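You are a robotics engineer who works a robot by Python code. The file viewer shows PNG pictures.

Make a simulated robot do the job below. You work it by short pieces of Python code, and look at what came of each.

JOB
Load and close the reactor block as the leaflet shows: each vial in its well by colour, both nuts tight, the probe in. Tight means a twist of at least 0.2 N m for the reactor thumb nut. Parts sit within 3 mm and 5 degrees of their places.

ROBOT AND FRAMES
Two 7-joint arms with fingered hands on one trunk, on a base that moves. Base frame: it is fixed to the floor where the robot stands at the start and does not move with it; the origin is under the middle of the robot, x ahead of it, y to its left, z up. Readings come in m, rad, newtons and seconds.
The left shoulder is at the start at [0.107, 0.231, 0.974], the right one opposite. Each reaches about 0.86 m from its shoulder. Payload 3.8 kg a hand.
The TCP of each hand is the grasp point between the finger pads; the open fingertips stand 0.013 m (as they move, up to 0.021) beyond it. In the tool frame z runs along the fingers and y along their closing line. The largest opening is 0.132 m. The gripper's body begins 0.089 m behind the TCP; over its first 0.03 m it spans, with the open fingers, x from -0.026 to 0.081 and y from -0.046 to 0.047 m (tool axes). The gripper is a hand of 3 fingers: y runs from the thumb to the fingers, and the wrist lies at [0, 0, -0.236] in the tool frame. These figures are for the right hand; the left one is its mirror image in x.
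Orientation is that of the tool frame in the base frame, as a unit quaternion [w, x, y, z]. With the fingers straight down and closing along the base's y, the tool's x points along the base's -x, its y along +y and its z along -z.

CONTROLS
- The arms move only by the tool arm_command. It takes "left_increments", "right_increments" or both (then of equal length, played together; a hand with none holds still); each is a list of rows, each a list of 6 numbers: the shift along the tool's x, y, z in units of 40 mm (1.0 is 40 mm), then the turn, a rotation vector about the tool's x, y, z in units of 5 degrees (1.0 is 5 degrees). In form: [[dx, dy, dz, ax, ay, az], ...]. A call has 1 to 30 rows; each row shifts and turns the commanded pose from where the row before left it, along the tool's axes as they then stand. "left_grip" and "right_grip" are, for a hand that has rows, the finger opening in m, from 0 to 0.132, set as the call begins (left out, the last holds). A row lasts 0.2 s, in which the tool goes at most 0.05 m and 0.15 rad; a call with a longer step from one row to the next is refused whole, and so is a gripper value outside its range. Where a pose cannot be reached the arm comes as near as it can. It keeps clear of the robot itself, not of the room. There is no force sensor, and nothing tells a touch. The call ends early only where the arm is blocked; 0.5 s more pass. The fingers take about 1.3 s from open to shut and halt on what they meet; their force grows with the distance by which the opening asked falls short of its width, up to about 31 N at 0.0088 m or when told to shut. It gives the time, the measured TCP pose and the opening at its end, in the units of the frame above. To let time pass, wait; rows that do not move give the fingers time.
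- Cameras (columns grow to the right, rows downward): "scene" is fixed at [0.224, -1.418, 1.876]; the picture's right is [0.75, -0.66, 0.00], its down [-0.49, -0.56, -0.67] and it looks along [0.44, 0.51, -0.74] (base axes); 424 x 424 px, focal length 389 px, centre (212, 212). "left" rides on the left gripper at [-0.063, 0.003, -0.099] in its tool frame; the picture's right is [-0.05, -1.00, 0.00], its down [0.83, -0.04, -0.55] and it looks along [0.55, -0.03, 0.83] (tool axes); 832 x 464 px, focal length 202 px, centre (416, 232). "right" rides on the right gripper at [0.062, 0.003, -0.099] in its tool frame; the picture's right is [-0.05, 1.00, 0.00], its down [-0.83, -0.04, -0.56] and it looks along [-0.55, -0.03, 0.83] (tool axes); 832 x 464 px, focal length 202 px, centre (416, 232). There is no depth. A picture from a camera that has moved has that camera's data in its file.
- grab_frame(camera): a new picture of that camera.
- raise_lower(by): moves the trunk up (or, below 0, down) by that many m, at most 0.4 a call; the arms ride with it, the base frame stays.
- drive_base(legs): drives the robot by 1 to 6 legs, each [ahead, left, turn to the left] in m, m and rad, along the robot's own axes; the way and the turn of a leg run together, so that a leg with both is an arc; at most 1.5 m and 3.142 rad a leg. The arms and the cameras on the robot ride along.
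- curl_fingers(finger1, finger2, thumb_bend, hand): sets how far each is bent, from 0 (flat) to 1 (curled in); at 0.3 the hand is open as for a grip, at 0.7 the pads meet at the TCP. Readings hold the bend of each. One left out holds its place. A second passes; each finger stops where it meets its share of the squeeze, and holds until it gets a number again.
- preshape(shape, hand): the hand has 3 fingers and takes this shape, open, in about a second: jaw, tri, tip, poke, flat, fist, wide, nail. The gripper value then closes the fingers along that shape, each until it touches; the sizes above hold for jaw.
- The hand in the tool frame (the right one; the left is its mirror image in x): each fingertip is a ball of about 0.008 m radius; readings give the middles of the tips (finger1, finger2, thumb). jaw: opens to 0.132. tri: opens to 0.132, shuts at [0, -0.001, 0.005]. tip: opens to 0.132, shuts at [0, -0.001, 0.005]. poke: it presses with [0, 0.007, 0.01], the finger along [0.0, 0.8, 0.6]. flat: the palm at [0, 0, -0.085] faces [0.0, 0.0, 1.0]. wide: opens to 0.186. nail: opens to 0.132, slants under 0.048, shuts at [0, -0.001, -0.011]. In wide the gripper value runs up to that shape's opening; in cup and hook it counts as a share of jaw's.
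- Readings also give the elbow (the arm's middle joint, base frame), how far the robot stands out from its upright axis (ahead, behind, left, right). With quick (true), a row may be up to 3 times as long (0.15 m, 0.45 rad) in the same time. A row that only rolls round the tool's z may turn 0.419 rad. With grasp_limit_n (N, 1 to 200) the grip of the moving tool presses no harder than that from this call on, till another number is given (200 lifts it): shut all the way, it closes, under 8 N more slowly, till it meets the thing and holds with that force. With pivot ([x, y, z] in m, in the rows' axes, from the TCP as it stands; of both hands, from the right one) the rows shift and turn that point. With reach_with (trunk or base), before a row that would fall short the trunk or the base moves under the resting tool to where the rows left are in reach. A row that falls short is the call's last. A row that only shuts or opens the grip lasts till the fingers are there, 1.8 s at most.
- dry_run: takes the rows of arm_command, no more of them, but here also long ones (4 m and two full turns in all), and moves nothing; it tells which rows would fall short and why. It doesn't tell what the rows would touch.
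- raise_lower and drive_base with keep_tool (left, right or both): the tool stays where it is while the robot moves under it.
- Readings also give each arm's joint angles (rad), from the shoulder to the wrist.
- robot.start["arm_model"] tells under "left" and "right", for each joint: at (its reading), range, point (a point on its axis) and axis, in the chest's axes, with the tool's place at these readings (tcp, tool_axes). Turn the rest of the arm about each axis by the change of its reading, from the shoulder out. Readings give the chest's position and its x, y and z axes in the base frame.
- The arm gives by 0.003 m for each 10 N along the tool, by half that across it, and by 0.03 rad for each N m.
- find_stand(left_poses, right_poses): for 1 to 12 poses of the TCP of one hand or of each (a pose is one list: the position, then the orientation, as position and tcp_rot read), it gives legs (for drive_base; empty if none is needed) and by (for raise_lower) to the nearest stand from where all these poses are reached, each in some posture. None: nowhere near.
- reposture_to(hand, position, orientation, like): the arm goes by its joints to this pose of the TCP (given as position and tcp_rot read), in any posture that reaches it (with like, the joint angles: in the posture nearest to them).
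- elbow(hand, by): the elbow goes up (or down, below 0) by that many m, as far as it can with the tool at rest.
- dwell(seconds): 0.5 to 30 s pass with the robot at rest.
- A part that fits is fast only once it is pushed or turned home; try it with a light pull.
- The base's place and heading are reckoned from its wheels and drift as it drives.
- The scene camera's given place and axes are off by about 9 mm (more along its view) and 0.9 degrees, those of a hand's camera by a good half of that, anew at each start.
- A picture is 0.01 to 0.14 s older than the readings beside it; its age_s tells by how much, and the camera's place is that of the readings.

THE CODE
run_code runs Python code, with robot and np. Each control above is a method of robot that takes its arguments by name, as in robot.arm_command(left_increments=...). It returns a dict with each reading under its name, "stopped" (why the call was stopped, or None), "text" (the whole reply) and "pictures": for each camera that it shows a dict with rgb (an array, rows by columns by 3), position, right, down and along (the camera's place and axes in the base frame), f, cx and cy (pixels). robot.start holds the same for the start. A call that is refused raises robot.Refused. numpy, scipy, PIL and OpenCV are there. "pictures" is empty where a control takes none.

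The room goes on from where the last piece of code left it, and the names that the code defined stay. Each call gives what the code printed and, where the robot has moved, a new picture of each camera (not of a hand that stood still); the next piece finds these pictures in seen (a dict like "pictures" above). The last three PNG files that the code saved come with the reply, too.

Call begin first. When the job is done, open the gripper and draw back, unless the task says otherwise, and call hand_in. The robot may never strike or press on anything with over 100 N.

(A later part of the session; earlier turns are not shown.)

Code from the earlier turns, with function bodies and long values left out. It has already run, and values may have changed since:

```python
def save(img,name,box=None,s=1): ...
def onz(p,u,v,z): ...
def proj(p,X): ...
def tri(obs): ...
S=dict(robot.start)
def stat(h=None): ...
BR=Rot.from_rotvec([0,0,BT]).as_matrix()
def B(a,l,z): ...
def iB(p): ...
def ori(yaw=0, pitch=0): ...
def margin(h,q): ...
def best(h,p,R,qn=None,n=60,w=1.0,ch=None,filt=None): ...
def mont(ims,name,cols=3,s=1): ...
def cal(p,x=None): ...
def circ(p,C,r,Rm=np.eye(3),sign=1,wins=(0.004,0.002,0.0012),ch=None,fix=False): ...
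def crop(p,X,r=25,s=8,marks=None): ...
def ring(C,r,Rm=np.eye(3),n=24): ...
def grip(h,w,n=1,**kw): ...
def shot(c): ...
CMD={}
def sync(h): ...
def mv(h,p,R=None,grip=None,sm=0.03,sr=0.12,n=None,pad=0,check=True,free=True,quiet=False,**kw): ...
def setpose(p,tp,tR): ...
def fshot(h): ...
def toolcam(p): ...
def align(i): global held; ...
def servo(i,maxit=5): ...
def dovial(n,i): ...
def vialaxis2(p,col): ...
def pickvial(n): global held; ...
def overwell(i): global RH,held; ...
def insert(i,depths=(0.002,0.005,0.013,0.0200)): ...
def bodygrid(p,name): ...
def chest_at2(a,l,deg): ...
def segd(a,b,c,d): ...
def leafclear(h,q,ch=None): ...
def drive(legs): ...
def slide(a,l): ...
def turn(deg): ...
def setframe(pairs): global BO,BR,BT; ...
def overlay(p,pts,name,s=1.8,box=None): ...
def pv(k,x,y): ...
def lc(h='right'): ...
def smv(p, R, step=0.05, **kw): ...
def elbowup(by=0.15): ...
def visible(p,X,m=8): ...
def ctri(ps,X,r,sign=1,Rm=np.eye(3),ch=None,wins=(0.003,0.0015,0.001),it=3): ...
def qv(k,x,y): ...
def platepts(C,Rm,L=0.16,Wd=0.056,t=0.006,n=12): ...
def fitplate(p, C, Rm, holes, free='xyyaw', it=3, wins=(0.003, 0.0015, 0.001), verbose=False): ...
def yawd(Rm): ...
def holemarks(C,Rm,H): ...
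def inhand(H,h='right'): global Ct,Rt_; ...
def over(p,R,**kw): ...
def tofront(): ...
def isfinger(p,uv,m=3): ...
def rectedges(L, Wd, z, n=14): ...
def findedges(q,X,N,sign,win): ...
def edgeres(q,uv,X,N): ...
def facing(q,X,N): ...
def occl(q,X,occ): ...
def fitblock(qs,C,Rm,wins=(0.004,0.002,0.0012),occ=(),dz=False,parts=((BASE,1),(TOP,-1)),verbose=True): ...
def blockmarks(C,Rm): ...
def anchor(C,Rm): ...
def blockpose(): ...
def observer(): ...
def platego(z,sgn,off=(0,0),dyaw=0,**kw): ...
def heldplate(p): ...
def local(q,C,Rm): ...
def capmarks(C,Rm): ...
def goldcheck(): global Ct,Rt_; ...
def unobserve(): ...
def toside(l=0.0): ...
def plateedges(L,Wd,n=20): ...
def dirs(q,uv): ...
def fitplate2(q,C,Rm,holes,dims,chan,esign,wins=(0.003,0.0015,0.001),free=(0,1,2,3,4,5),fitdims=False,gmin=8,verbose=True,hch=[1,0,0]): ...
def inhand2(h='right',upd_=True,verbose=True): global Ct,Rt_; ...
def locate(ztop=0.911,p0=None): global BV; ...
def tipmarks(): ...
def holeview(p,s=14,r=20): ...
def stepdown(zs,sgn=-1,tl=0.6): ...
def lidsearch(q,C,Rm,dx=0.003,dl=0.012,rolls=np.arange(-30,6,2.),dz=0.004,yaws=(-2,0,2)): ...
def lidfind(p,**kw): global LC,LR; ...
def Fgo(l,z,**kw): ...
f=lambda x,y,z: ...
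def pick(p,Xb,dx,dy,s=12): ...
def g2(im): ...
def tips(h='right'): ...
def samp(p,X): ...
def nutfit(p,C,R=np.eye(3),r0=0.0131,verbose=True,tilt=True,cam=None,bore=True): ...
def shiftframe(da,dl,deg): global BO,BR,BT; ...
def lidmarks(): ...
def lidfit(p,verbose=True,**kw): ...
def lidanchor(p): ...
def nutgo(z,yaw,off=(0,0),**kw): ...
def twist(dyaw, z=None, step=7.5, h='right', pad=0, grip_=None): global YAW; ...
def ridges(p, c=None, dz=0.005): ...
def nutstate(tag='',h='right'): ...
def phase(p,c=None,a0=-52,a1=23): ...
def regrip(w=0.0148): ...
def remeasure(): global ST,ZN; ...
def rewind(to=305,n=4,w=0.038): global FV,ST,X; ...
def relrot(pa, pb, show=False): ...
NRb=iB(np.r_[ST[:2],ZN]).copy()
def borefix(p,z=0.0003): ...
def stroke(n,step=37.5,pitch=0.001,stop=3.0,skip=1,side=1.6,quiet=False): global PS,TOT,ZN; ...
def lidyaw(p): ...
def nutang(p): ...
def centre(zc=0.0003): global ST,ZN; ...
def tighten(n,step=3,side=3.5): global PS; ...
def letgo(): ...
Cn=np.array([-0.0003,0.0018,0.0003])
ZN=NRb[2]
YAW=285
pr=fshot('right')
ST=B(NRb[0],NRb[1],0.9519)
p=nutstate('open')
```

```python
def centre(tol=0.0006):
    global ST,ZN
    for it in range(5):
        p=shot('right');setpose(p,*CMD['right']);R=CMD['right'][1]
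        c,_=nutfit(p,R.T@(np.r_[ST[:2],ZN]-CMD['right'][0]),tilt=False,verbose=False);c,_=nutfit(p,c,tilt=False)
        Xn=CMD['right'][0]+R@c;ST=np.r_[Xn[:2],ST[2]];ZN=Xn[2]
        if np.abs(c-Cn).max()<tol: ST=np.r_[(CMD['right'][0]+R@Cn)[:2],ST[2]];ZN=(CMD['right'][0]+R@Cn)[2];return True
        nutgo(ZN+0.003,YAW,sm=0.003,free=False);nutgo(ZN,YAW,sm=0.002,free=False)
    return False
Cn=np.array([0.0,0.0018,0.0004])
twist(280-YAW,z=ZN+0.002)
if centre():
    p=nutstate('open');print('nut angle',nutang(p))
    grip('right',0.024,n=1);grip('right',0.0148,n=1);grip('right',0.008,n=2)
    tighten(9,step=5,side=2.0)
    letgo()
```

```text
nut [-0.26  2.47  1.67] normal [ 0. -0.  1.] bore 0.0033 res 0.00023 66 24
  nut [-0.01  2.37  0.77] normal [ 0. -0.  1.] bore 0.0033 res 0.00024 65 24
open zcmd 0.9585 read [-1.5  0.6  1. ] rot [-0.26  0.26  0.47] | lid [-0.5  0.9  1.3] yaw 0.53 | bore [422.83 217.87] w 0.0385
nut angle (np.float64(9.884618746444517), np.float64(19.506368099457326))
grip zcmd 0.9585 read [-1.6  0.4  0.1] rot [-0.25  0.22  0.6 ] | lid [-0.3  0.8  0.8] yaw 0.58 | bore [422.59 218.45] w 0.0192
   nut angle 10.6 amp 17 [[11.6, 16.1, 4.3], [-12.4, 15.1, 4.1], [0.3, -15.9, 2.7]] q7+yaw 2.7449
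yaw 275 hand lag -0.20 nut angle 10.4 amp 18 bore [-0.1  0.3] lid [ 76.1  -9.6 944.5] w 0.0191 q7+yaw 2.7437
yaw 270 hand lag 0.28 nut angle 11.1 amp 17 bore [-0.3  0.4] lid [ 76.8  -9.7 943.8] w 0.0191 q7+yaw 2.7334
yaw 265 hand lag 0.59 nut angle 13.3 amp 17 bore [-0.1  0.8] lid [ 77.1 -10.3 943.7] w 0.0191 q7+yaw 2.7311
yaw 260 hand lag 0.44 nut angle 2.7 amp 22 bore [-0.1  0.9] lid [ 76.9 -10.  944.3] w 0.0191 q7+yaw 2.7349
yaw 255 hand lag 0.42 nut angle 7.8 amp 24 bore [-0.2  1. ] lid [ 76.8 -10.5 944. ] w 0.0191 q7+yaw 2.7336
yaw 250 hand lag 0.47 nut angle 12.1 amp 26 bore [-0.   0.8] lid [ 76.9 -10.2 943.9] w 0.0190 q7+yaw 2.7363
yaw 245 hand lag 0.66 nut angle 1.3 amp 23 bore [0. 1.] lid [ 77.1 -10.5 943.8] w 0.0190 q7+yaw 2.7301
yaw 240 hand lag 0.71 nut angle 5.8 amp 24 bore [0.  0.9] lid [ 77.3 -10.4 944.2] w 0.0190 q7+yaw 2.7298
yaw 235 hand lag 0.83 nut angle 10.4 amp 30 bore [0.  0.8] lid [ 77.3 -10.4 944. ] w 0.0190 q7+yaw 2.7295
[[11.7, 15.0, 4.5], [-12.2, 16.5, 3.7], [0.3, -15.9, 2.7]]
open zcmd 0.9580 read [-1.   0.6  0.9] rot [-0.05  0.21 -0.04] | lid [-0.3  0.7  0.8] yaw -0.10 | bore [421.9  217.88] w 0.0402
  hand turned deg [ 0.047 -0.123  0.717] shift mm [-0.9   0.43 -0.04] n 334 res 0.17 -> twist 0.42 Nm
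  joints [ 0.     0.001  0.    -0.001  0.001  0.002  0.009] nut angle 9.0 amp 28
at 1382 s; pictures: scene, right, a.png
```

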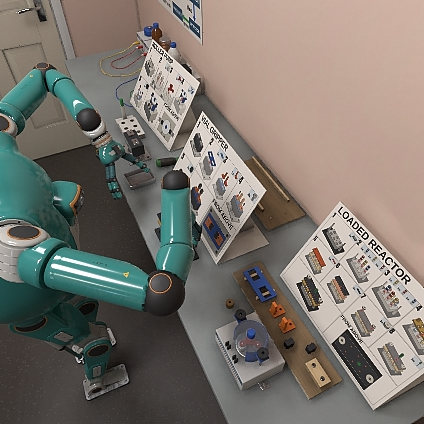

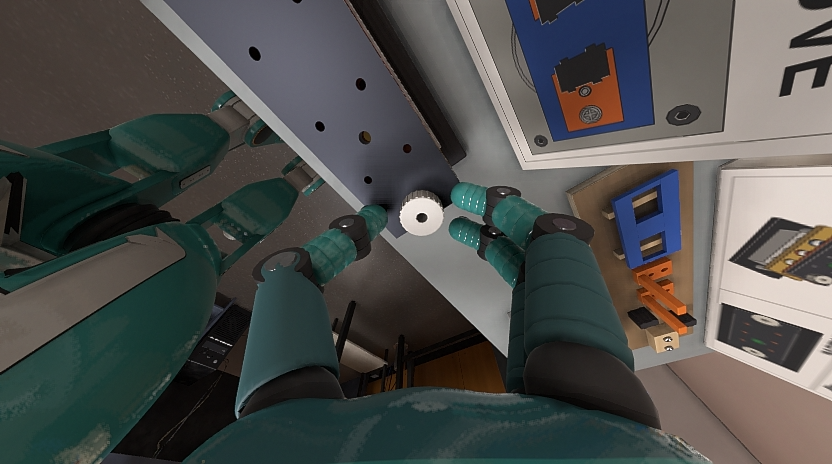

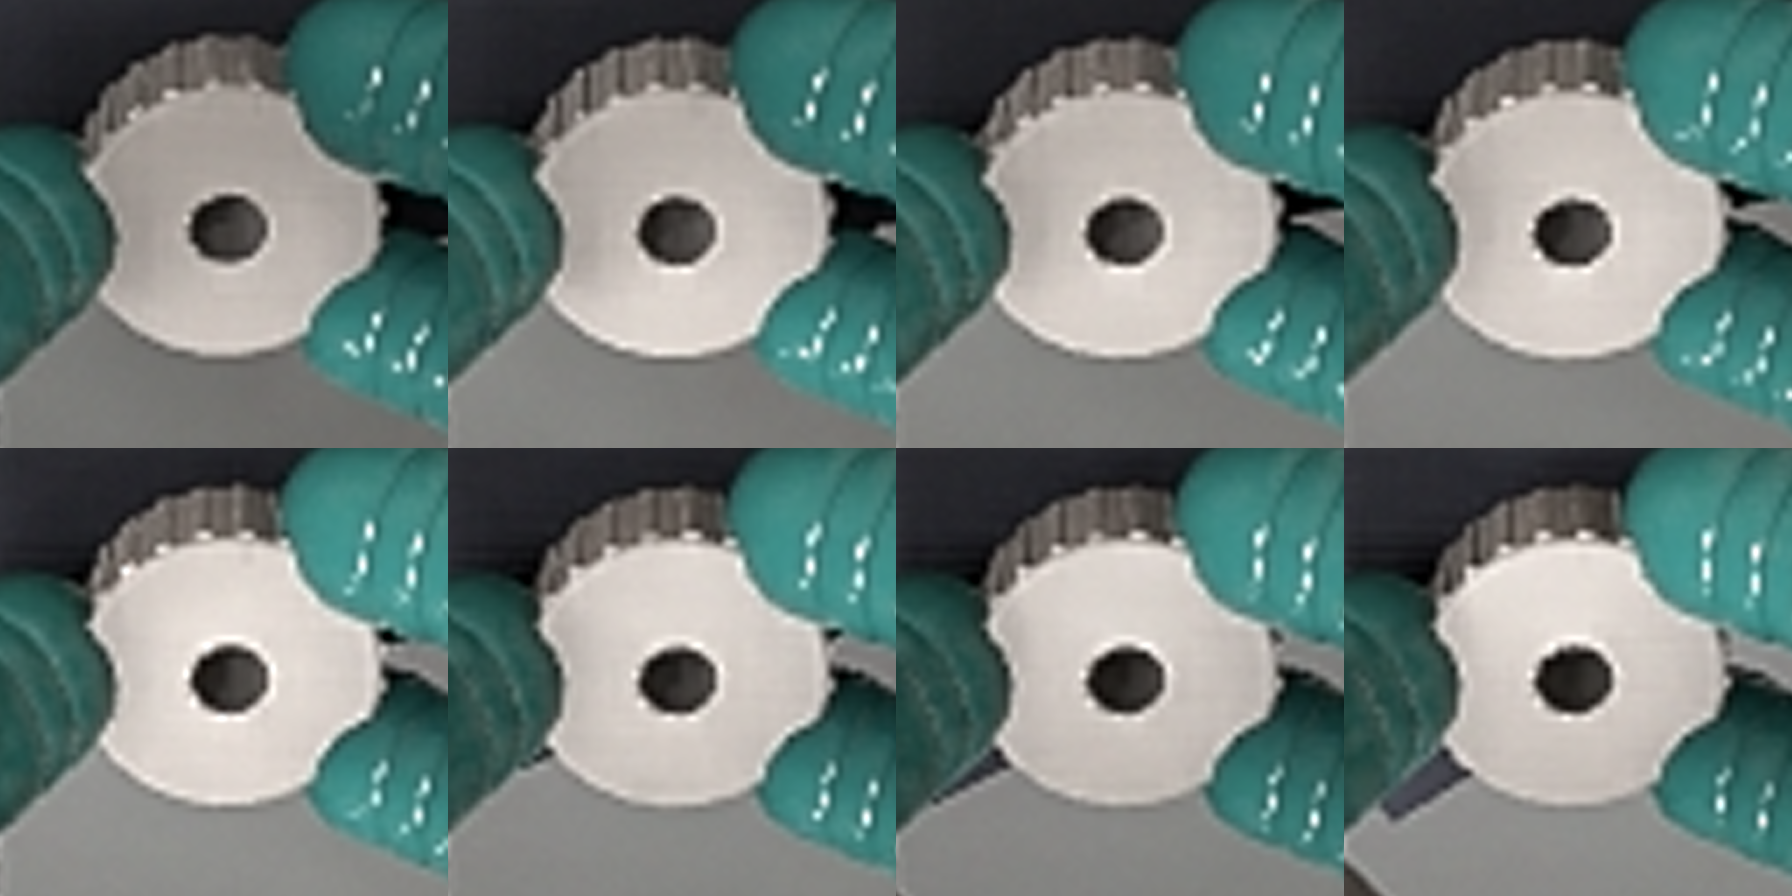

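```python
NRb=iB(np.r_[ST[:2],ZN]).copy()
mv('right',CMD['right'][0]+[0,0,0.03],sm=0.01);sync('right')
ST=B(0.0778,0.0616,0.9519);ZN=0.9588;YAW=270
nutgo(ZN+0.03,YAW,sm=0.02);nutgo(ZN+0.008,YAW,sm=0.008);nutgo(ZN+0.003,YAW,sm=0.003)
if centre():
    p=nutstate('open');print('nut angle',nutang(p))
    grip('right',0.024,n=1);grip('right',0.0148,n=1);grip('right',0.008,n=2)
    tighten(6,step=5,side=2.0)
    letgo()
```

```text
nut [-0.35  1.49  2.92] normal [0. 0. 1.] bore 0.0032 res 0.00020 65 24
  nut [0.94 2.04 0.51] normal [ 0. -0.  1.] bore 0.0032 res 0.00019 68 24
  nut [0.43 1.8  0.09] normal [-0. -0.  1.] bore 0.0033 res 0.00020 69 24
open zcmd 0.9595 read [-0.5 -0.9 -0.6] rot [-0.37  0.13  0.21] | lid [ 0.2 -0.7  0.5] yaw 0.09 | bore [421.79 217.81] w 0.0402
nut angle (np.float64(10.045599516269192), np.float64(11.142201799704894))
grip zcmd 0.9595 read [ 0.  -1.2 -0.4] rot [-0.38  0.07 -0.04] | lid [ 0.  -1.  -0.4] yaw -0.09 | bore [422.07 218.19] w 0.0191
   nut angle 9.9 amp 8 [[12.6, 15.0, 3.9], [-11.3, 16.3, 3.5], [0.2, -16.0, 2.9]] q7+yaw 2.9774
yaw 265 hand lag 0.50 nut angle 11.3 amp 17 bore [-0.1  0.2] lid [ 75.7  -7.6 945.1] w 0.0191 q7+yaw 2.9691
yaw 260 hand lag 0.83 nut angle 11.0 amp 14 bore [0.2 1.3] lid [ 75.2  -8.5 944.8] w 0.0190 q7+yaw 2.9639
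yaw 255 hand lag 0.08 nut angle 11.1 amp 16 bore [-0.2  3.1] lid [ 75.4  -9.8 944.8] w 0.0186 q7+yaw 2.9796
[[11.5, 13.1, 3.9], [-11.8, 16.8, 5.6], [0.2, -16.0, 2.9]]
open zcmd 0.9590 read [ 0.3 -0.3  0.3] rot [-0.38  0.27  0.15] | lid [ 0.  -0.2 -0.2] yaw -0.04 | bore [422.33 219.51] w 0.0372
  hand turned deg [ 0.091  0.031 -0.013] shift mm [-1.49 -0.38 -0.01] n 266 res 0.12 -> twist -0.01 Nm
  joints [-0.002  0.002  0.001  0.002  0.004  0.     0.   ] nut angle 10.8 amp 17
at 1396 s; pictures: scene, right, a.png
```

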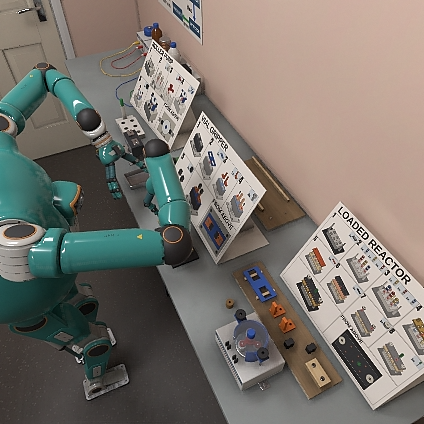

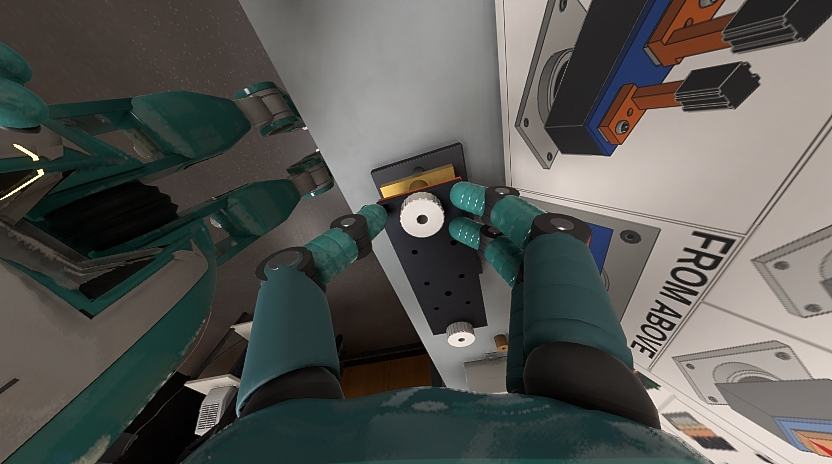

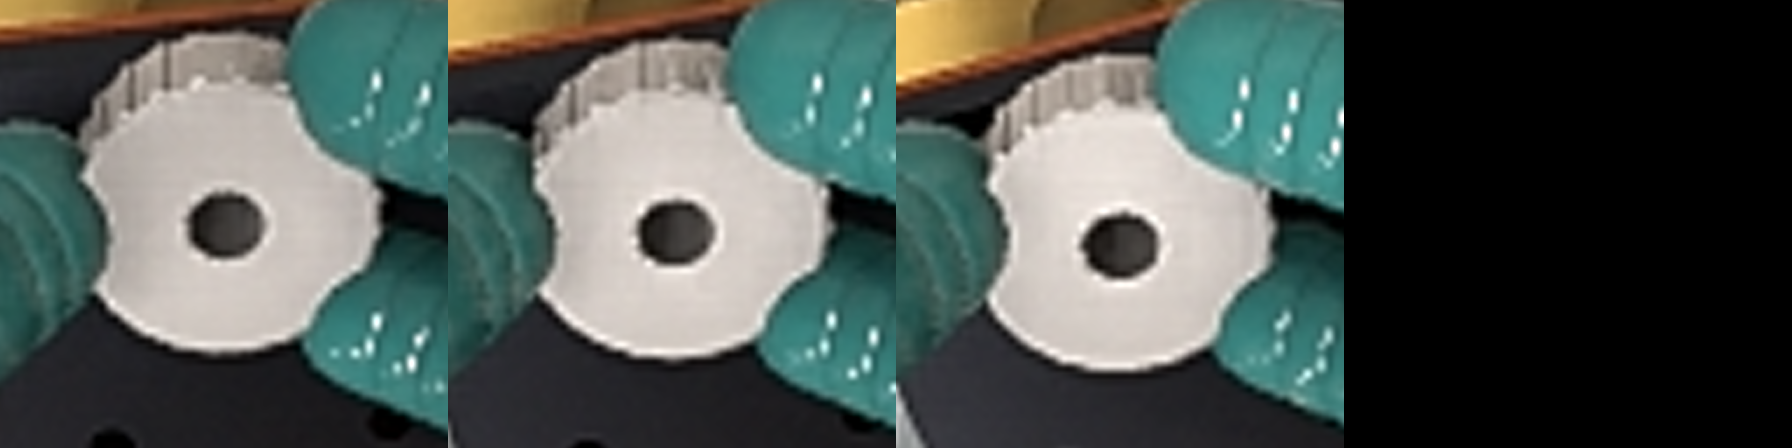

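```python
mv('right',CMD['right'][0]+[0,0,0.05],sm=0.01);sync('right')
over(B(0.06,-0.02,1.03),ori(180));over(B(0.07,-0.01,1.0),ori(90))
pr=fshot('right');lidanchor(pr)
over(B(0.04,-0.15,1.06),ori(90))
print(iB(np.r_[S['robot x, y, heading'][:2],0]),S['left_shape']);stat()
```

```text
at [ 0.0594 -0.0201  1.0303] elbow [-0.0403 -0.2987  1.2257] [1.573, 1.04, -1.072, 1.997, -1.419, 1.695, -0.257]
 at [ 0.0702 -0.0105  0.9994] elbow [-0.0364 -0.2911  1.2209] [1.581, 1.009, -1.175, 1.963, -1.461, 1.609, 1.306]
  holes 7 edges 101 res 0.00008 
  lid [ 0.0758 -0.0087  0.9444] [-0.1367 -0.0445 -0.106 ]
frame shift [-0.0005  0.0001  0.    ] deg -0.11 res 3.238430856811192e-09
 at [ 0.0397 -0.1491  1.0599] elbow [-0.1381 -0.386   1.2583] [1.515, 1.464, -1.03, 2.093, -1.292, 1.665, 1.025]
[-0.3414  0.1178  0.    ] tip
left p [ 0.6341 -0.5503  0.9784] z [ 0.1329 -0.5587 -0.8186] y [-0.9723 -0.2337  0.0016] grip 0.1321 elb [0.6231, -0.1216, 1.1923] q [1.279, 1.288, -1.101, 2.449, -1.876, 0.96, 2.051]
right p [ 0.5514 -0.8995  1.0597] z [ 0.0032  0.0024 -1.    ] y [-0.9563  0.2923 -0.0024] grip 0.0372 elb [0.3131, -1.0763, 1.2583] q [1.515, 1.464, -1.03, 2.093, -1.292, 1.665, 1.025]
t 1407.7 base [0.2632, -0.5353, -0.281] chest [0.2549, -0.5305, 1.1791] trunk [-0.475, 0.006] out [0.443, 0.28, 0.56, 0.577]
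at 1408 s; pictures: scene, right
```

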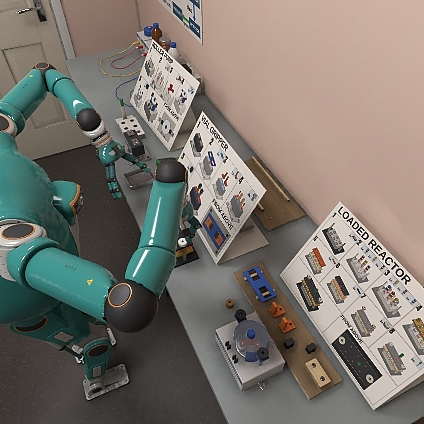

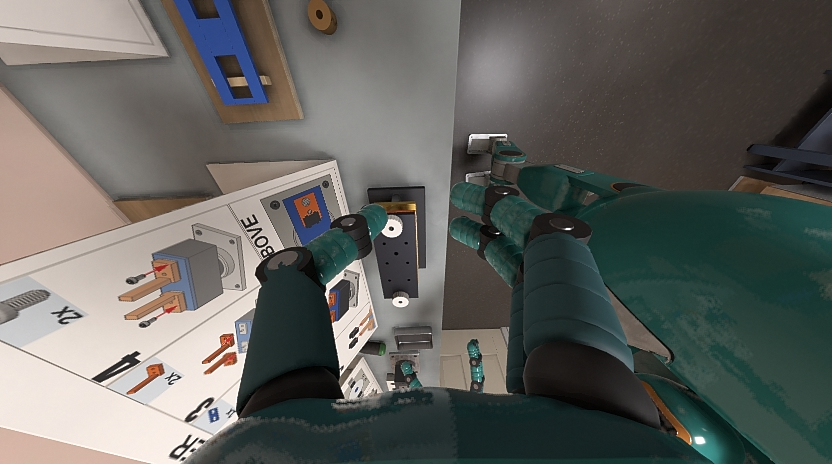

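```python
mv('left',B(0.0,0.27,1.07),ori(120,0));mv('left',B(0.02,0.42,1.08),ori(70,0))
for yaw in (0,45,90,135):
    for X_ in (B(0.148,0.7295,0.95),B(0.148,0.7295,1.04),B(0.076,-0.027,0.97),B(0.076,-0.027,1.05)):
        q=best('left',X_,ori(yaw),n=25);print(yaw,np.round(iB(X_),2),None if q is None else (np.round(q,2),'%.2f'%margin('left',q).min()))
stat('left')
```

```text
0 [0.15 0.73 0.95] (array([ 1.67,  1.34, -2.01,  0.82, -0.95,  1.29, -1.91]), '0.55')
0 [0.15 0.73 1.04] (array([ 1.81,  1.37, -1.95,  0.76, -1.04,  1.5 , -1.91]), '0.51')
0 [ 0.08 -0.03  0.97] (array([ 1.81,  0.15, -1.29,  1.2 , -1.53,  1.56, -0.17]), '0.45')
0 [ 0.08 -0.03  1.05] (array([ 2.1 ,  0.21, -1.48,  1.16, -1.16,  1.48, -0.24]), '0.53')
45 [0.15 0.73 0.95] (array([ 1.08,  1.25, -0.62,  0.81, -1.82,  1.68, -1.05]), '0.32')
45 [0.15 0.73 1.04] (array([ 1.86,  1.36, -2.07,  0.76, -0.96,  1.47, -1.14]), '0.49')
45 [ 0.08 -0.03  0.97] (array([ 1.83,  0.15, -1.33,  1.2 , -1.49,  1.53,  0.62]), '0.48')
45 [ 0.08 -0.03  1.05] (array([ 2.18,  0.22, -1.61,  1.16, -1.03,  1.4 ,  0.5 ]), '0.61')
90 [0.15 0.73 0.95] (array([ 1.04,  1.21, -0.49,  0.81, -1.93,  1.73, -0.28]), '0.28')
90 [0.15 0.73 1.04] (array([ 1.46,  1.37, -1.16,  0.76, -1.51,  1.7 , -0.28]), '0.31')
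90 [ 0.08 -0.03  0.97] (array([ 2.52, -0.08, -2.42,  1.18, -0.06,  0.95,  0.8 ]), '0.15')
90 [ 0.08 -0.03  1.05] (array([ 1.83,  0.12, -1.03,  1.15, -1.62,  1.8 ,  1.39]), '0.21')
135 [0.15 0.73 0.95] (array([ 1.06,  1.22, -0.54,  0.81, -1.88,  1.71,  0.51]), '0.30')
135 [0.15 0.73 1.04] (array([ 2.03,  1.27, -2.55,  0.75, -0.61,  1.37,  0.33]), '0.01')
135 [ 0.08 -0.03  0.97] (array([ 2.49, -0.05, -2.36,  1.19, -0.16,  0.95,  1.64]), '0.21')
135 [ 0.08 -0.03  1.05] (array([ 2.53,  0.09, -2.19,  1.15, -0.33,  1.14,  1.74]), '0.37')
left p [ 0.696  -0.3499  1.0797] z [-0.0027 -0.0036 -1.    ] y [-0.8027  0.5964  0.    ] grip 0.1321 elb [0.5711, -0.083, 1.27] q [1.492, 1.543, -0.97, 2.098, -1.239, 1.705, 0.595]
t 1411.5 base [0.2632, -0.5353, -0.281] chest [0.2531, -0.5296, 1.1802] trunk [-0.475, 0.006] out [0.446, 0.28, 0.589, 0.576]
at 1411 s; pictures: scene, left
```

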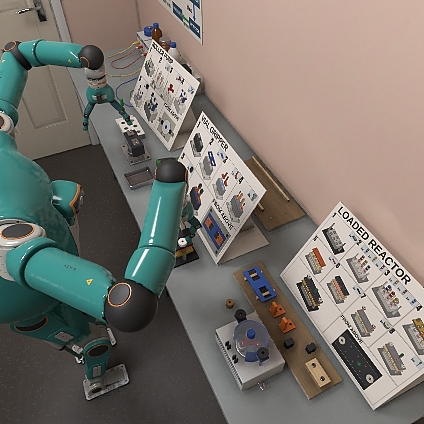

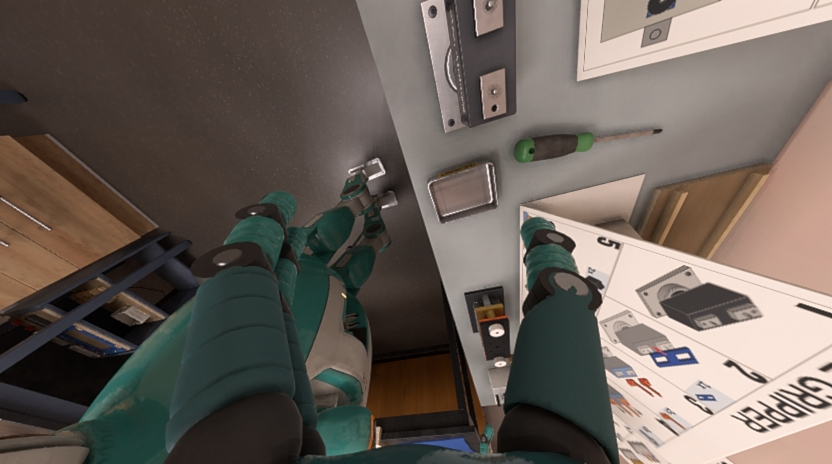

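```python
print(iB(onz(cal(fshot('left')),578,80,0.862)))
PV=[]
mv('left',B(0.10,0.62,1.06),ori(90),grip=0.045,sm=0.03);PV.append(fshot('left'))
mv('left',B(0.148,0.7295,1.02),ori(90));PV.append(fshot('left'))
mv('left',B(0.12,0.70,1.01),ori(160));PV.append(fshot('left'))
mv('left',B(0.10,0.77,1.0),ori(120));PV.append(fshot('left'))
mont([crop(p,B(0.148,0.7295,0.925),70,6,[B(0.148,0.7295,z) for z in (0.9624,0.93,0.9,0.86)]) for p in PV],'a.png',2)
```

```text
[0.2399 0.4372 0.862 ]
at 1419 s; pictures: scene, left, a.png
```

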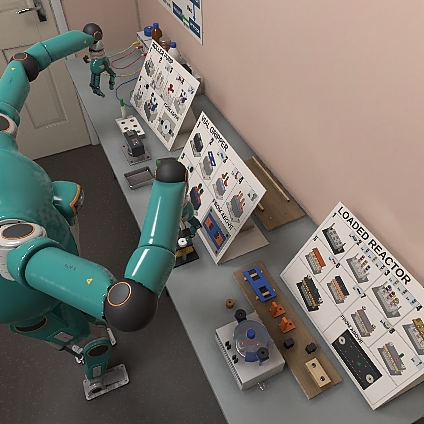

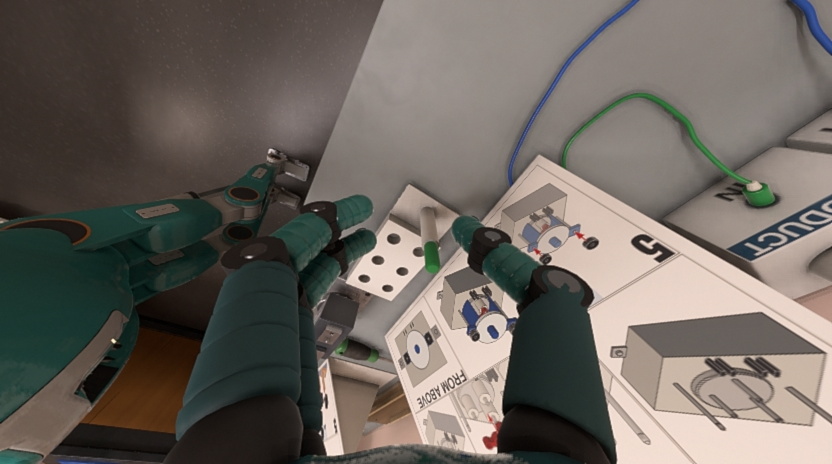

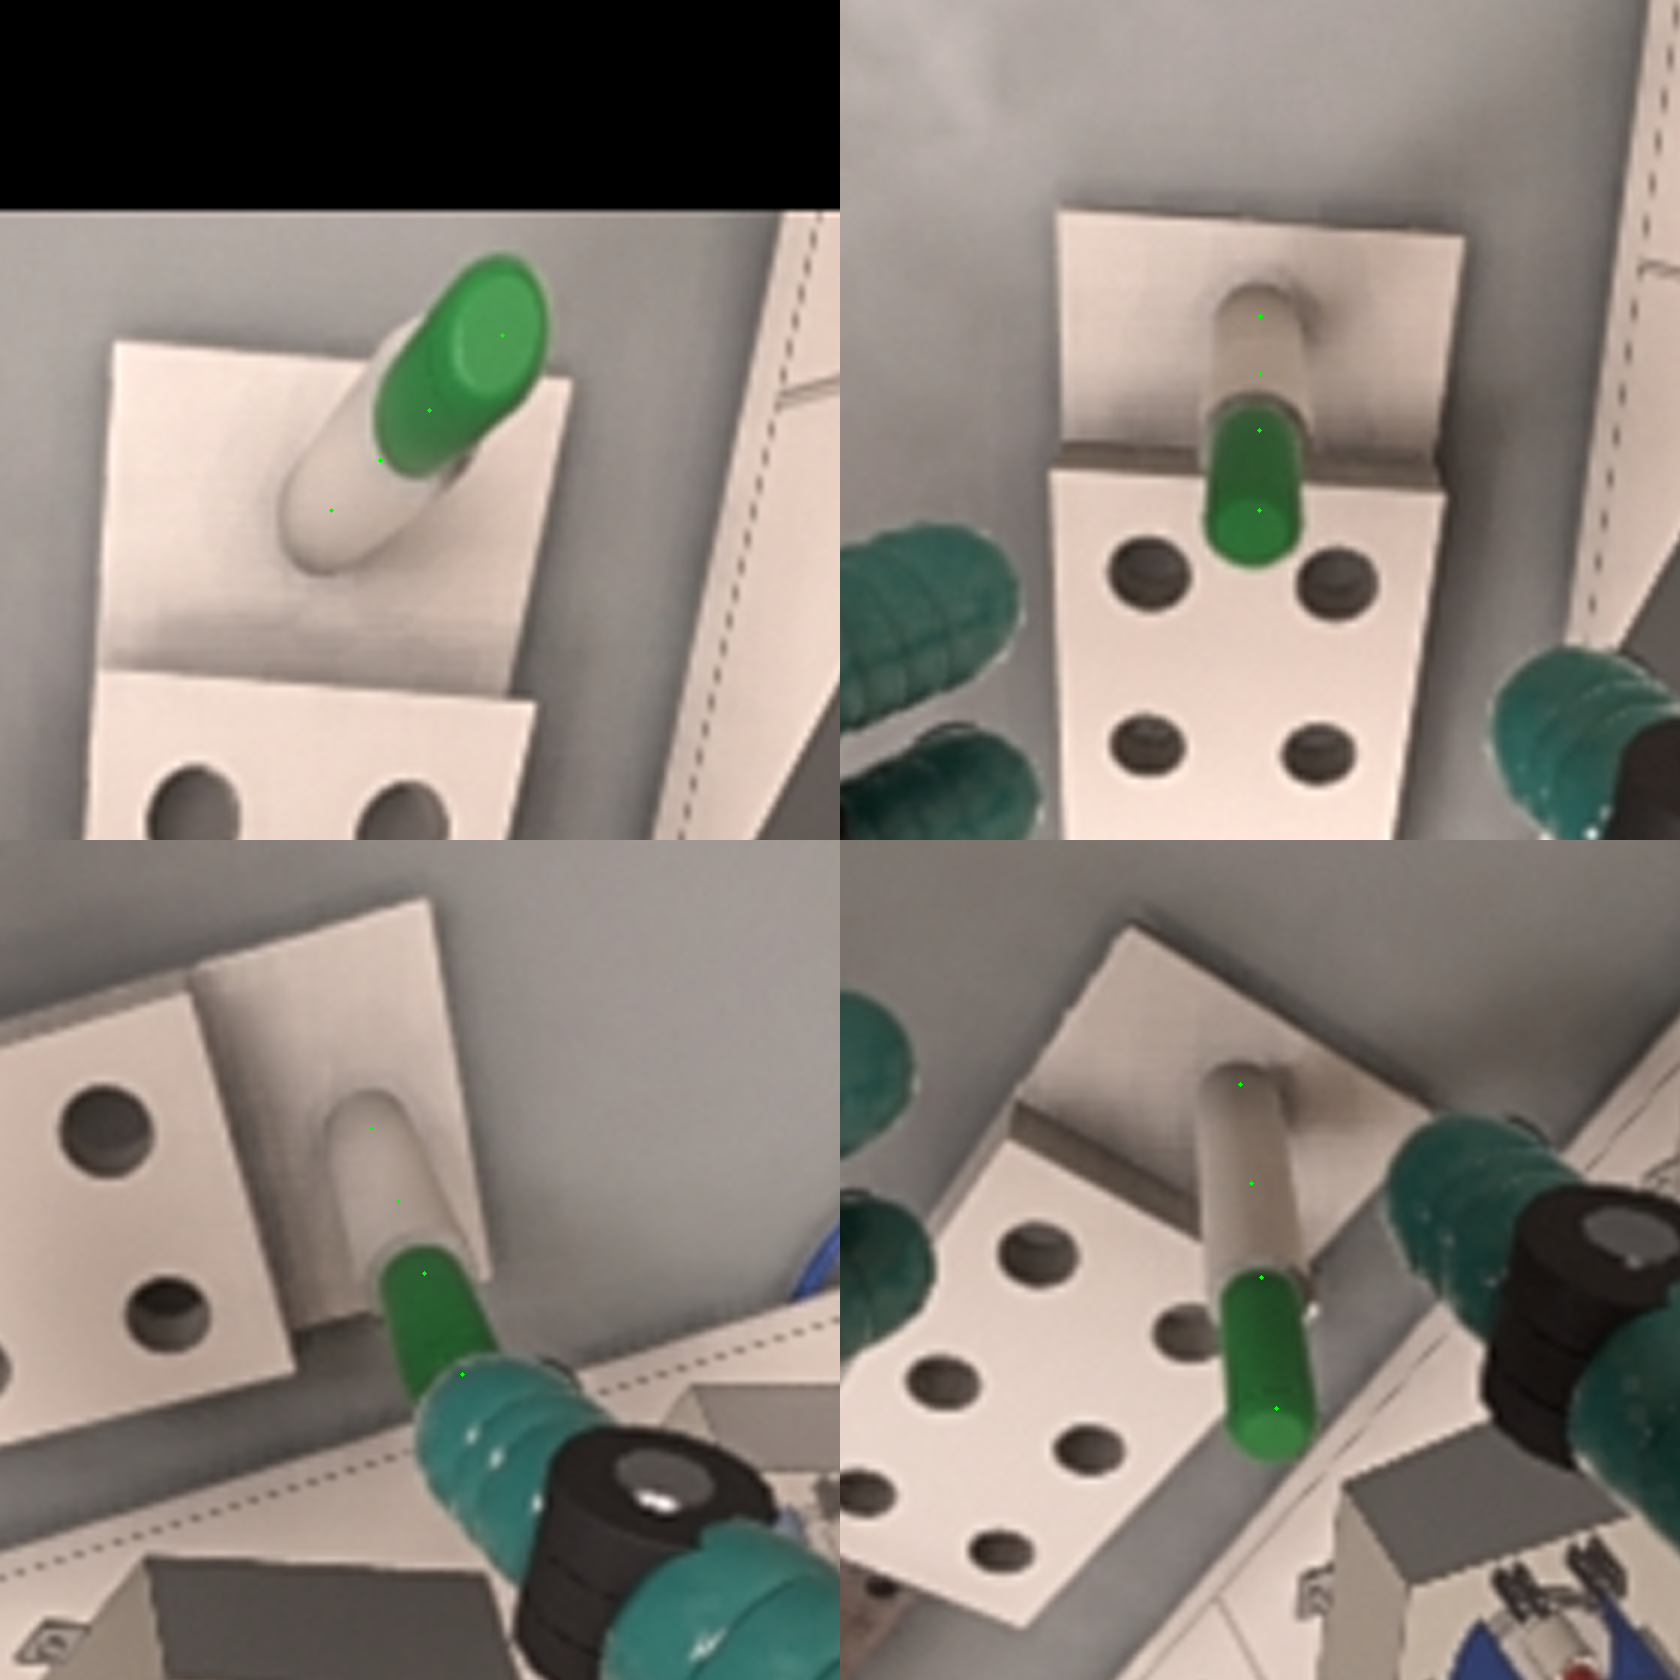

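```python
obs=[]
for q,d in zip([PV[0],PV[1],PV[3]],[(497,335),(413,530),(435,592)]):
    u,v=proj(cal(q),B(0.148,0.7295,0.925));obs.append((cal(q),u+(d[0]-420)/6,v+(d[1]-420)/6))
PT,e=tri(obs);print(iB(PT),e)
mv('left',B(0.148,0.80,0.985),ori(90));PV.append(fshot('left'))
mv('left',B(0.148,0.75,0.99),ori(90));PV.append(fshot('left'))
mont([crop(p,PT-[0,0,0.016],30,10,[ring(PT-[0,0,0.001],0.006,n=16),ring(PT-[0,0,0.032],0.006,n=16),PT]) for p in (PV[3],PV[4],PV[5])],'a.png',3)
```

```text
[0.1471 0.7287 0.9669] [0.0007693234702284507, 0.00016933379539902244, 0.0006382554526250146]
Traceback (most recent call last):
  File "code191", line 6, in <module>
    mv('left',B(0.148,0.80,0.985),ori(90));PV.append(fshot('left'))
    ~~^^^^^^^^^^^^^^^^^^^^^^^^^^^^^^^^^^^^
  File "code36", line 16, in mv
    if 'every row is in reach' not in t: raise Short(t)
                                         ^^^^^^^^^^^^^^
Short: left hand would fall short: row 4, 5 (row 4: the arm is stretched; short by 0.005 m and 0.035 rad; the last pose is in reach with the trunk moved by -0.05 m; with reach_with the robot looks for a place from which the rows are in reach)
left fingertips at the last pose, as now bent (base frame): [[0.903, -0.001, 0.98], [0.896, -0.024, 0.979], [0.959, -0.031, 0.981]]
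at 1419 s; pictures: scene
```

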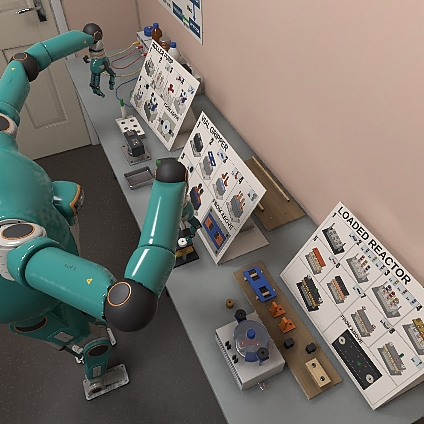

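```python
mv('left',B(0.147,0.755,0.99),ori(90));PV.append(fshot('left'))
mv('left',B(0.147,0.731,0.985),ori(90));PV.append(fshot('left'))
mont([crop(p,PT-[0,0,0.016],30,10,[ring(PT-[0,0,0.001],0.006,n=16),ring(PT-[0,0,0.032],0.006,n=16),PT]) for p in (PV[3],PV[4],PV[5])],'a.png',3)
```

```text
at 1421 s; pictures: scene, left, a.png
```

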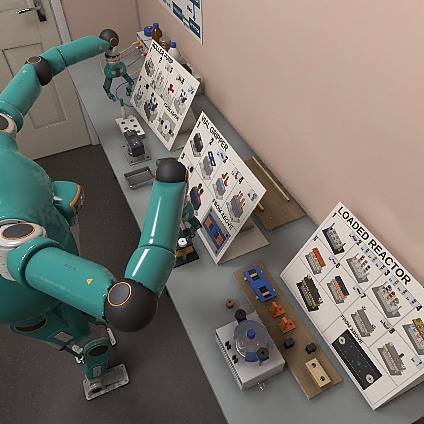

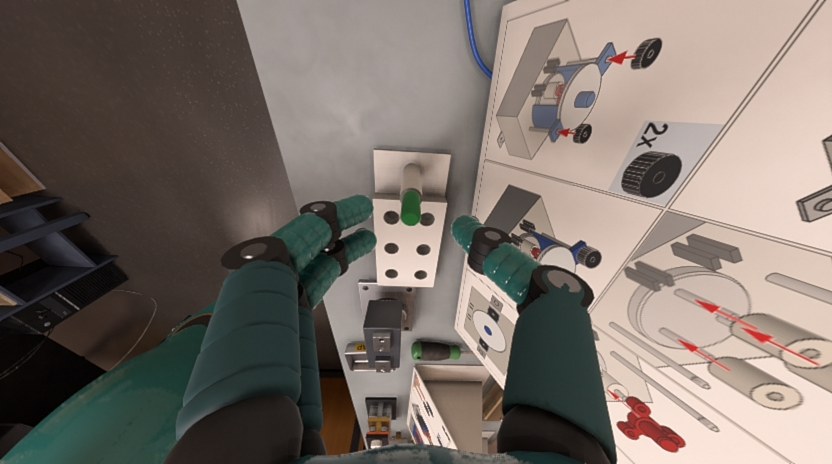

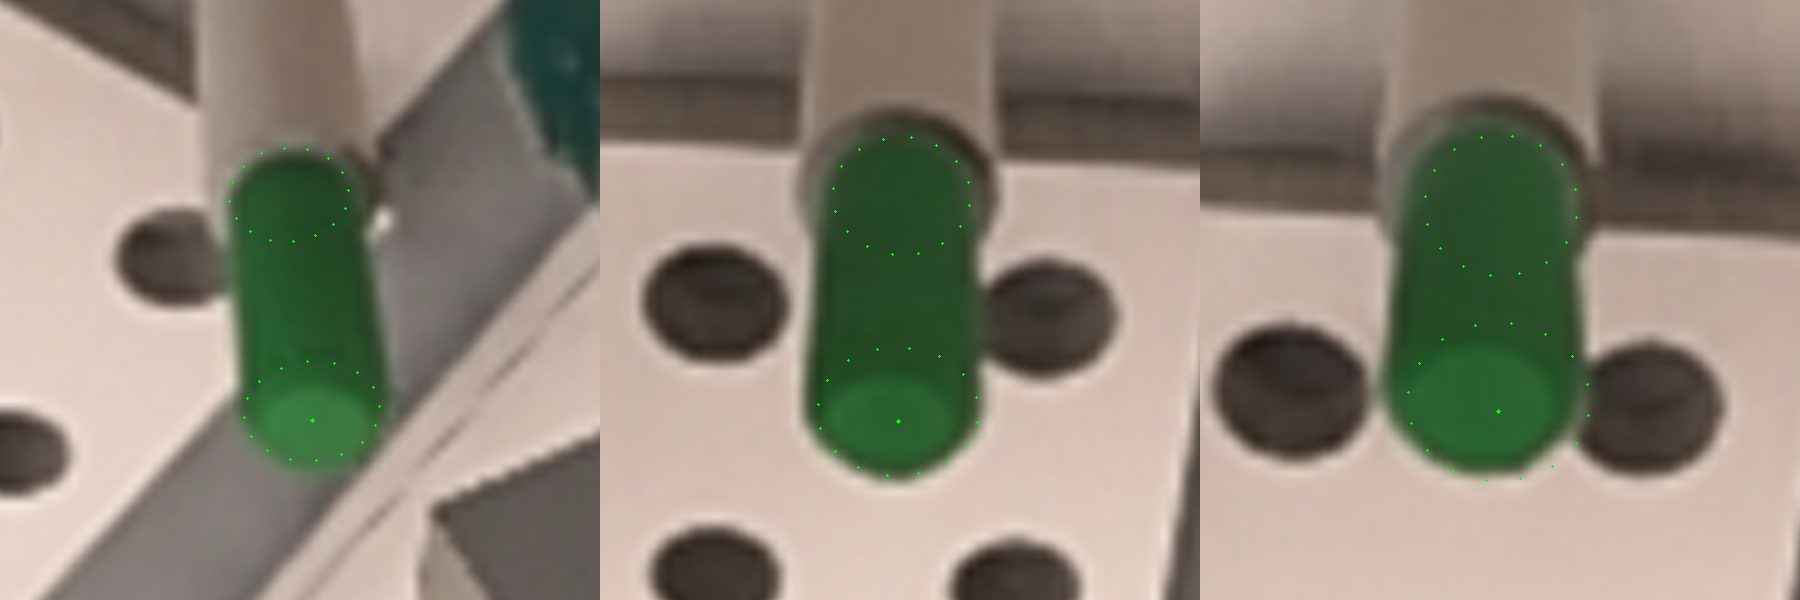

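```python
GCH=[-1,1.5,-0.5]
def htop(p,X,verbose=True):
    # handle top face (lighter disc, r 5.3 mm) on the plane through X
    u,v=proj(cal(p),X);c,r,e=circ(cal(p),X,0.0053,np.eye(3),-1,wins=(0.0018,0.001,0.0008),ch=[0,1,0])
    if verbose: print('  top',iB(c),'r %.4f e %.5f'%(r,e))
    return c
q=PV[-1];u,v=proj(cal(q),PT);PT=onz(cal(q),u-1.3,v-1.1,0.967);PT=htop(q,PT)
R=ori(90);cp=np.array([0,0.003,-0.007]);tg=PT-R@cp
mv('left',tg+[0,0,0.018],R,grip=0.03,sm=0.005,pad=2)
p=fshot('left');PT=htop(p,PT);tg=PT-R@cp
mv('left',tg,R,sm=0.005)
p=fshot('left');c=htop(p,PT);print(R.T@(c-CMD['left'][0]),tips('left'),S['left_joint angles'])
save(crop(p,PT-[0,0,0.012],50,9,[PT]),'a.png')
```

```text
top [0.1461 0.7293 0.967 ] r 0.0043 e 0.00019
  top [0.1461 0.729  0.967 ] r 0.0043 e 0.00032
  top [0.1467 0.7281 0.967 ] r 0.0044 e 0.00019
[ 0.001   0.0023 -0.0071] [[-12.4, 21.6, 5.2], [12.1, 22.3, 5.3], [0.0, -23.6, 3.8]] [1.281, 1.351, -1.107, 0.827, -1.496, 1.553, -0.244]
at 1424 s; pictures: scene, left, a.png
```

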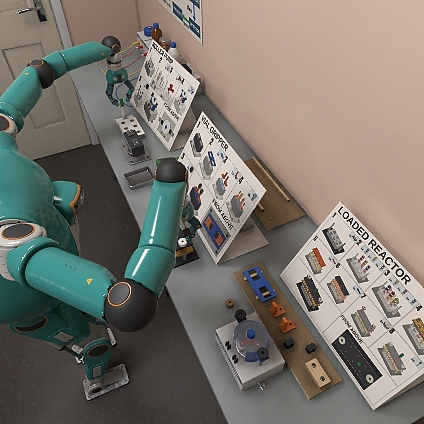

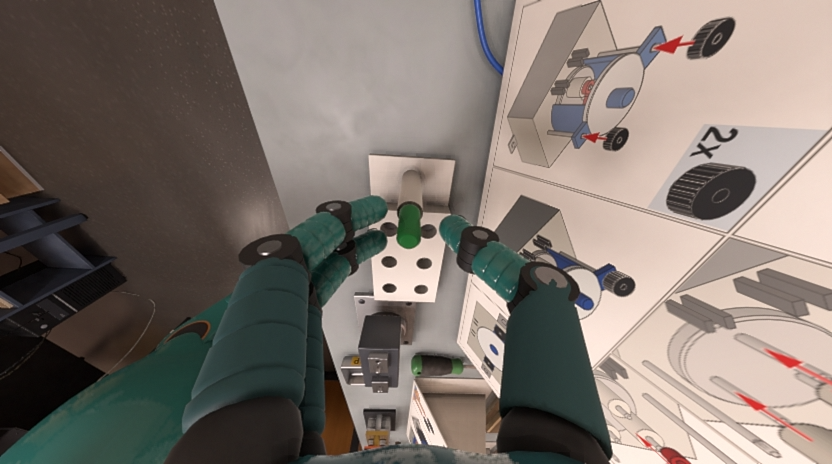

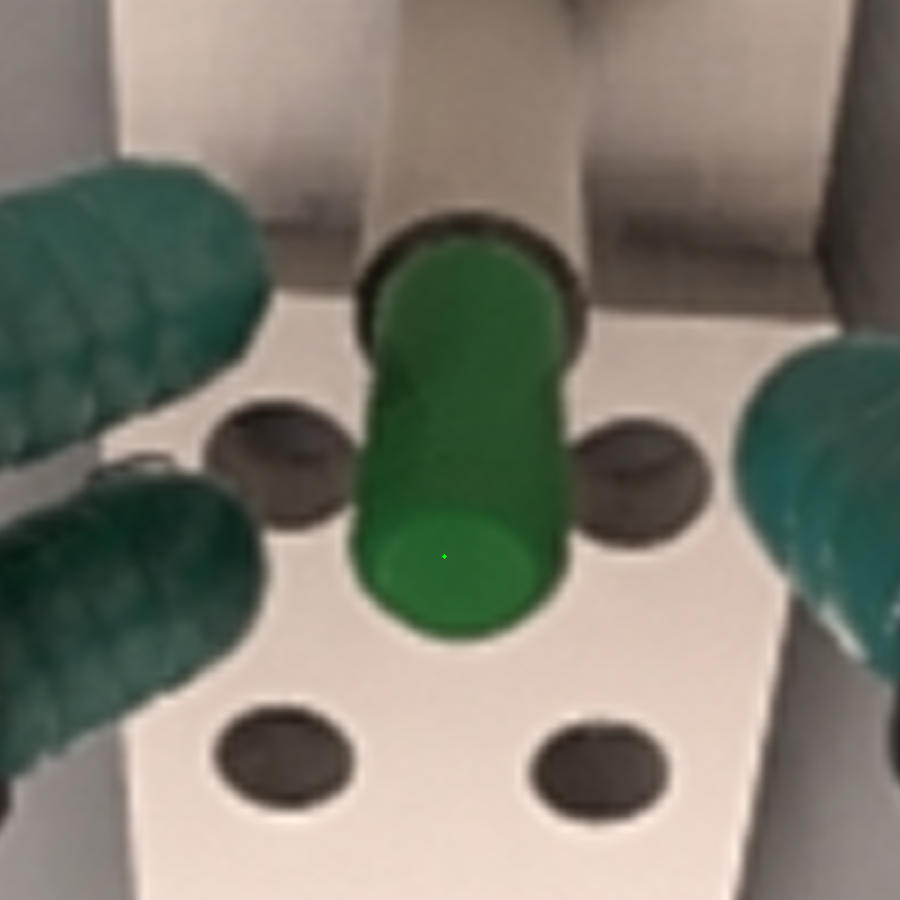

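```python
u,v=proj(cal(p),PT-[0,0,0.012]);print('rim',R.T@(onz(cal(p),u+(472-450)/9,v+(318-450)/9,0.934)-CMD['left'][0]))
PT=c;tg=PT-R@cp
mv('left',tg+[0,0,0.003],R,sm=0.003,free=False);mv('left',tg,R,sm=0.003,free=False)
p=shot('left');setpose(p,*CMD['left']);c=htop(p,PT);print(R.T@(c-CMD['left'][0]))
ims=[]
for w in (0.016,0.010,0.0065,0.003):
    print(grip('left',w,n=2),tips('left'));p=shot('left');setpose(p,*CMD['left']);c=htop(p,c,False);print(np.round(R.T@(c-CMD['left'][0])*1000,1));ims.append(crop(p,PT-[0,0,0.012],36,6,[PT]))
mont(ims,'a.png',4)
```

```text
rim [0.0015 0.0019 0.0259]
  top [0.1462 0.7277 0.967 ] r 0.0043 e 0.00021
[ 0.0004  0.0035 -0.007 ]
0.0163 [[-11.7, 16.1, 5.3], [12.3, 13.9, 4.4], [-0.2, -15.3, 2.0]]
[ 1.7  3.5 -7. ]
0.01 [[-12.3, 12.4, 4.6], [12.0, 12.6, 4.9], [-0.1, -14.6, 3.9]]
[ 1.5  3.2 -7. ]
0.0078 [[-12.3, 9.5, 4.5], [11.7, 10.0, 4.2], [0.4, -10.8, 3.8]]
[ 1.5  3.3 -7. ]
0.0063 [[-12.3, 9.5, 4.5], [12.6, 9.5, 4.7], [0.4, -10.8, 3.8]]
[ 1.   3.3 -7. ]
at 1430 s; pictures: scene, left, a.png
```

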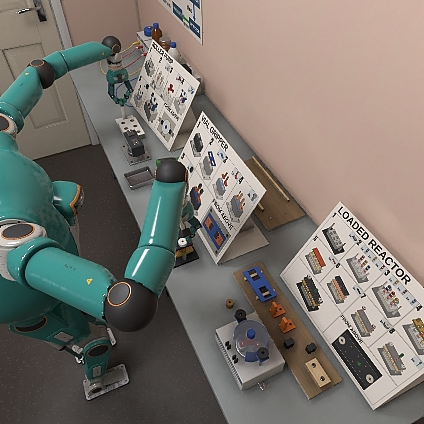

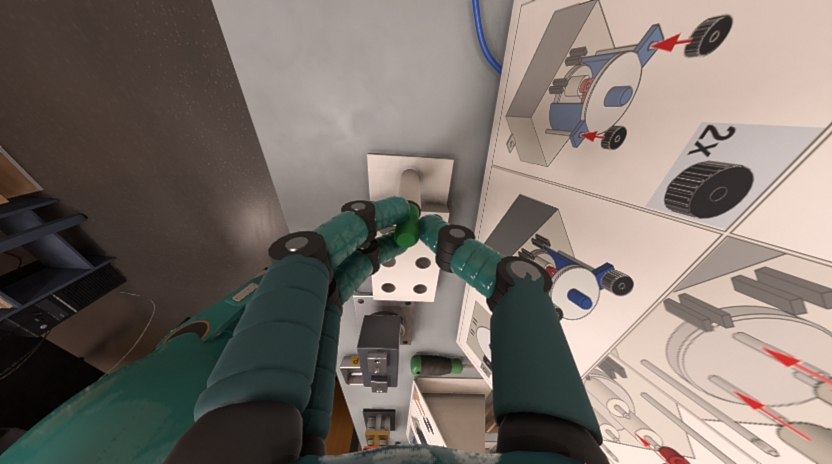

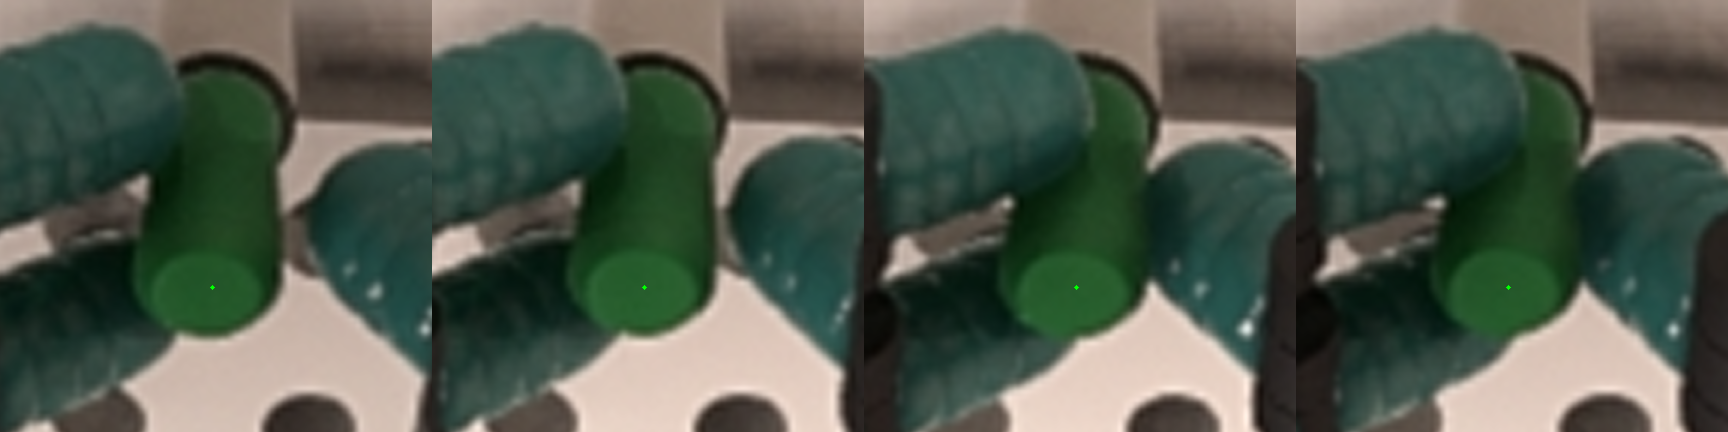

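```python
ct=R.T@(c-CMD['left'][0])
def ptop(p):
    global ct
    t=toolcam(p);c,r,e=circ(t,ct,0.0044,np.eye(3),-1,wins=(0.0016,0.001,0.0008),ch=[0,1,0]);ct=c;return np.round(c*1000,1)
p0=CMD['left'][0].copy();ims=[]
for dz in (0.008,0.025,0.05,0.085):
    mv('left',p0+[0,0,dz],R,sm=0.005,free=False);p=shot('left');print(dz,ptop(p),S['left_grip_width'],np.round(BR.T@(p['tp']-CMD['left'][0])*1000,1))
    ims.append(crop(p,p['tp']+p['tR']@[0,0.003,0.035],60,4,[]))
    if abs(ct[0]-0.001)>0.003: break
mont(ims,'a.png',4)
```

```text
0.008 [ 1.2  3.5 -7. ] 0.0059 [0.3 1.1 0.3]
0.025 [ 0.8  3.6 -7. ] 0.0059 [ 1.2 -0.2  0.3]
0.05 [ 0.9  3.6 -7. ] 0.0059 [ 0.6  0.4 -0.8]
0.085 [ 1.5  3.5 -7. ] 0.0059 [0.7 0.7 0.2]
at 1435 s; pictures: scene, left, a.png
```

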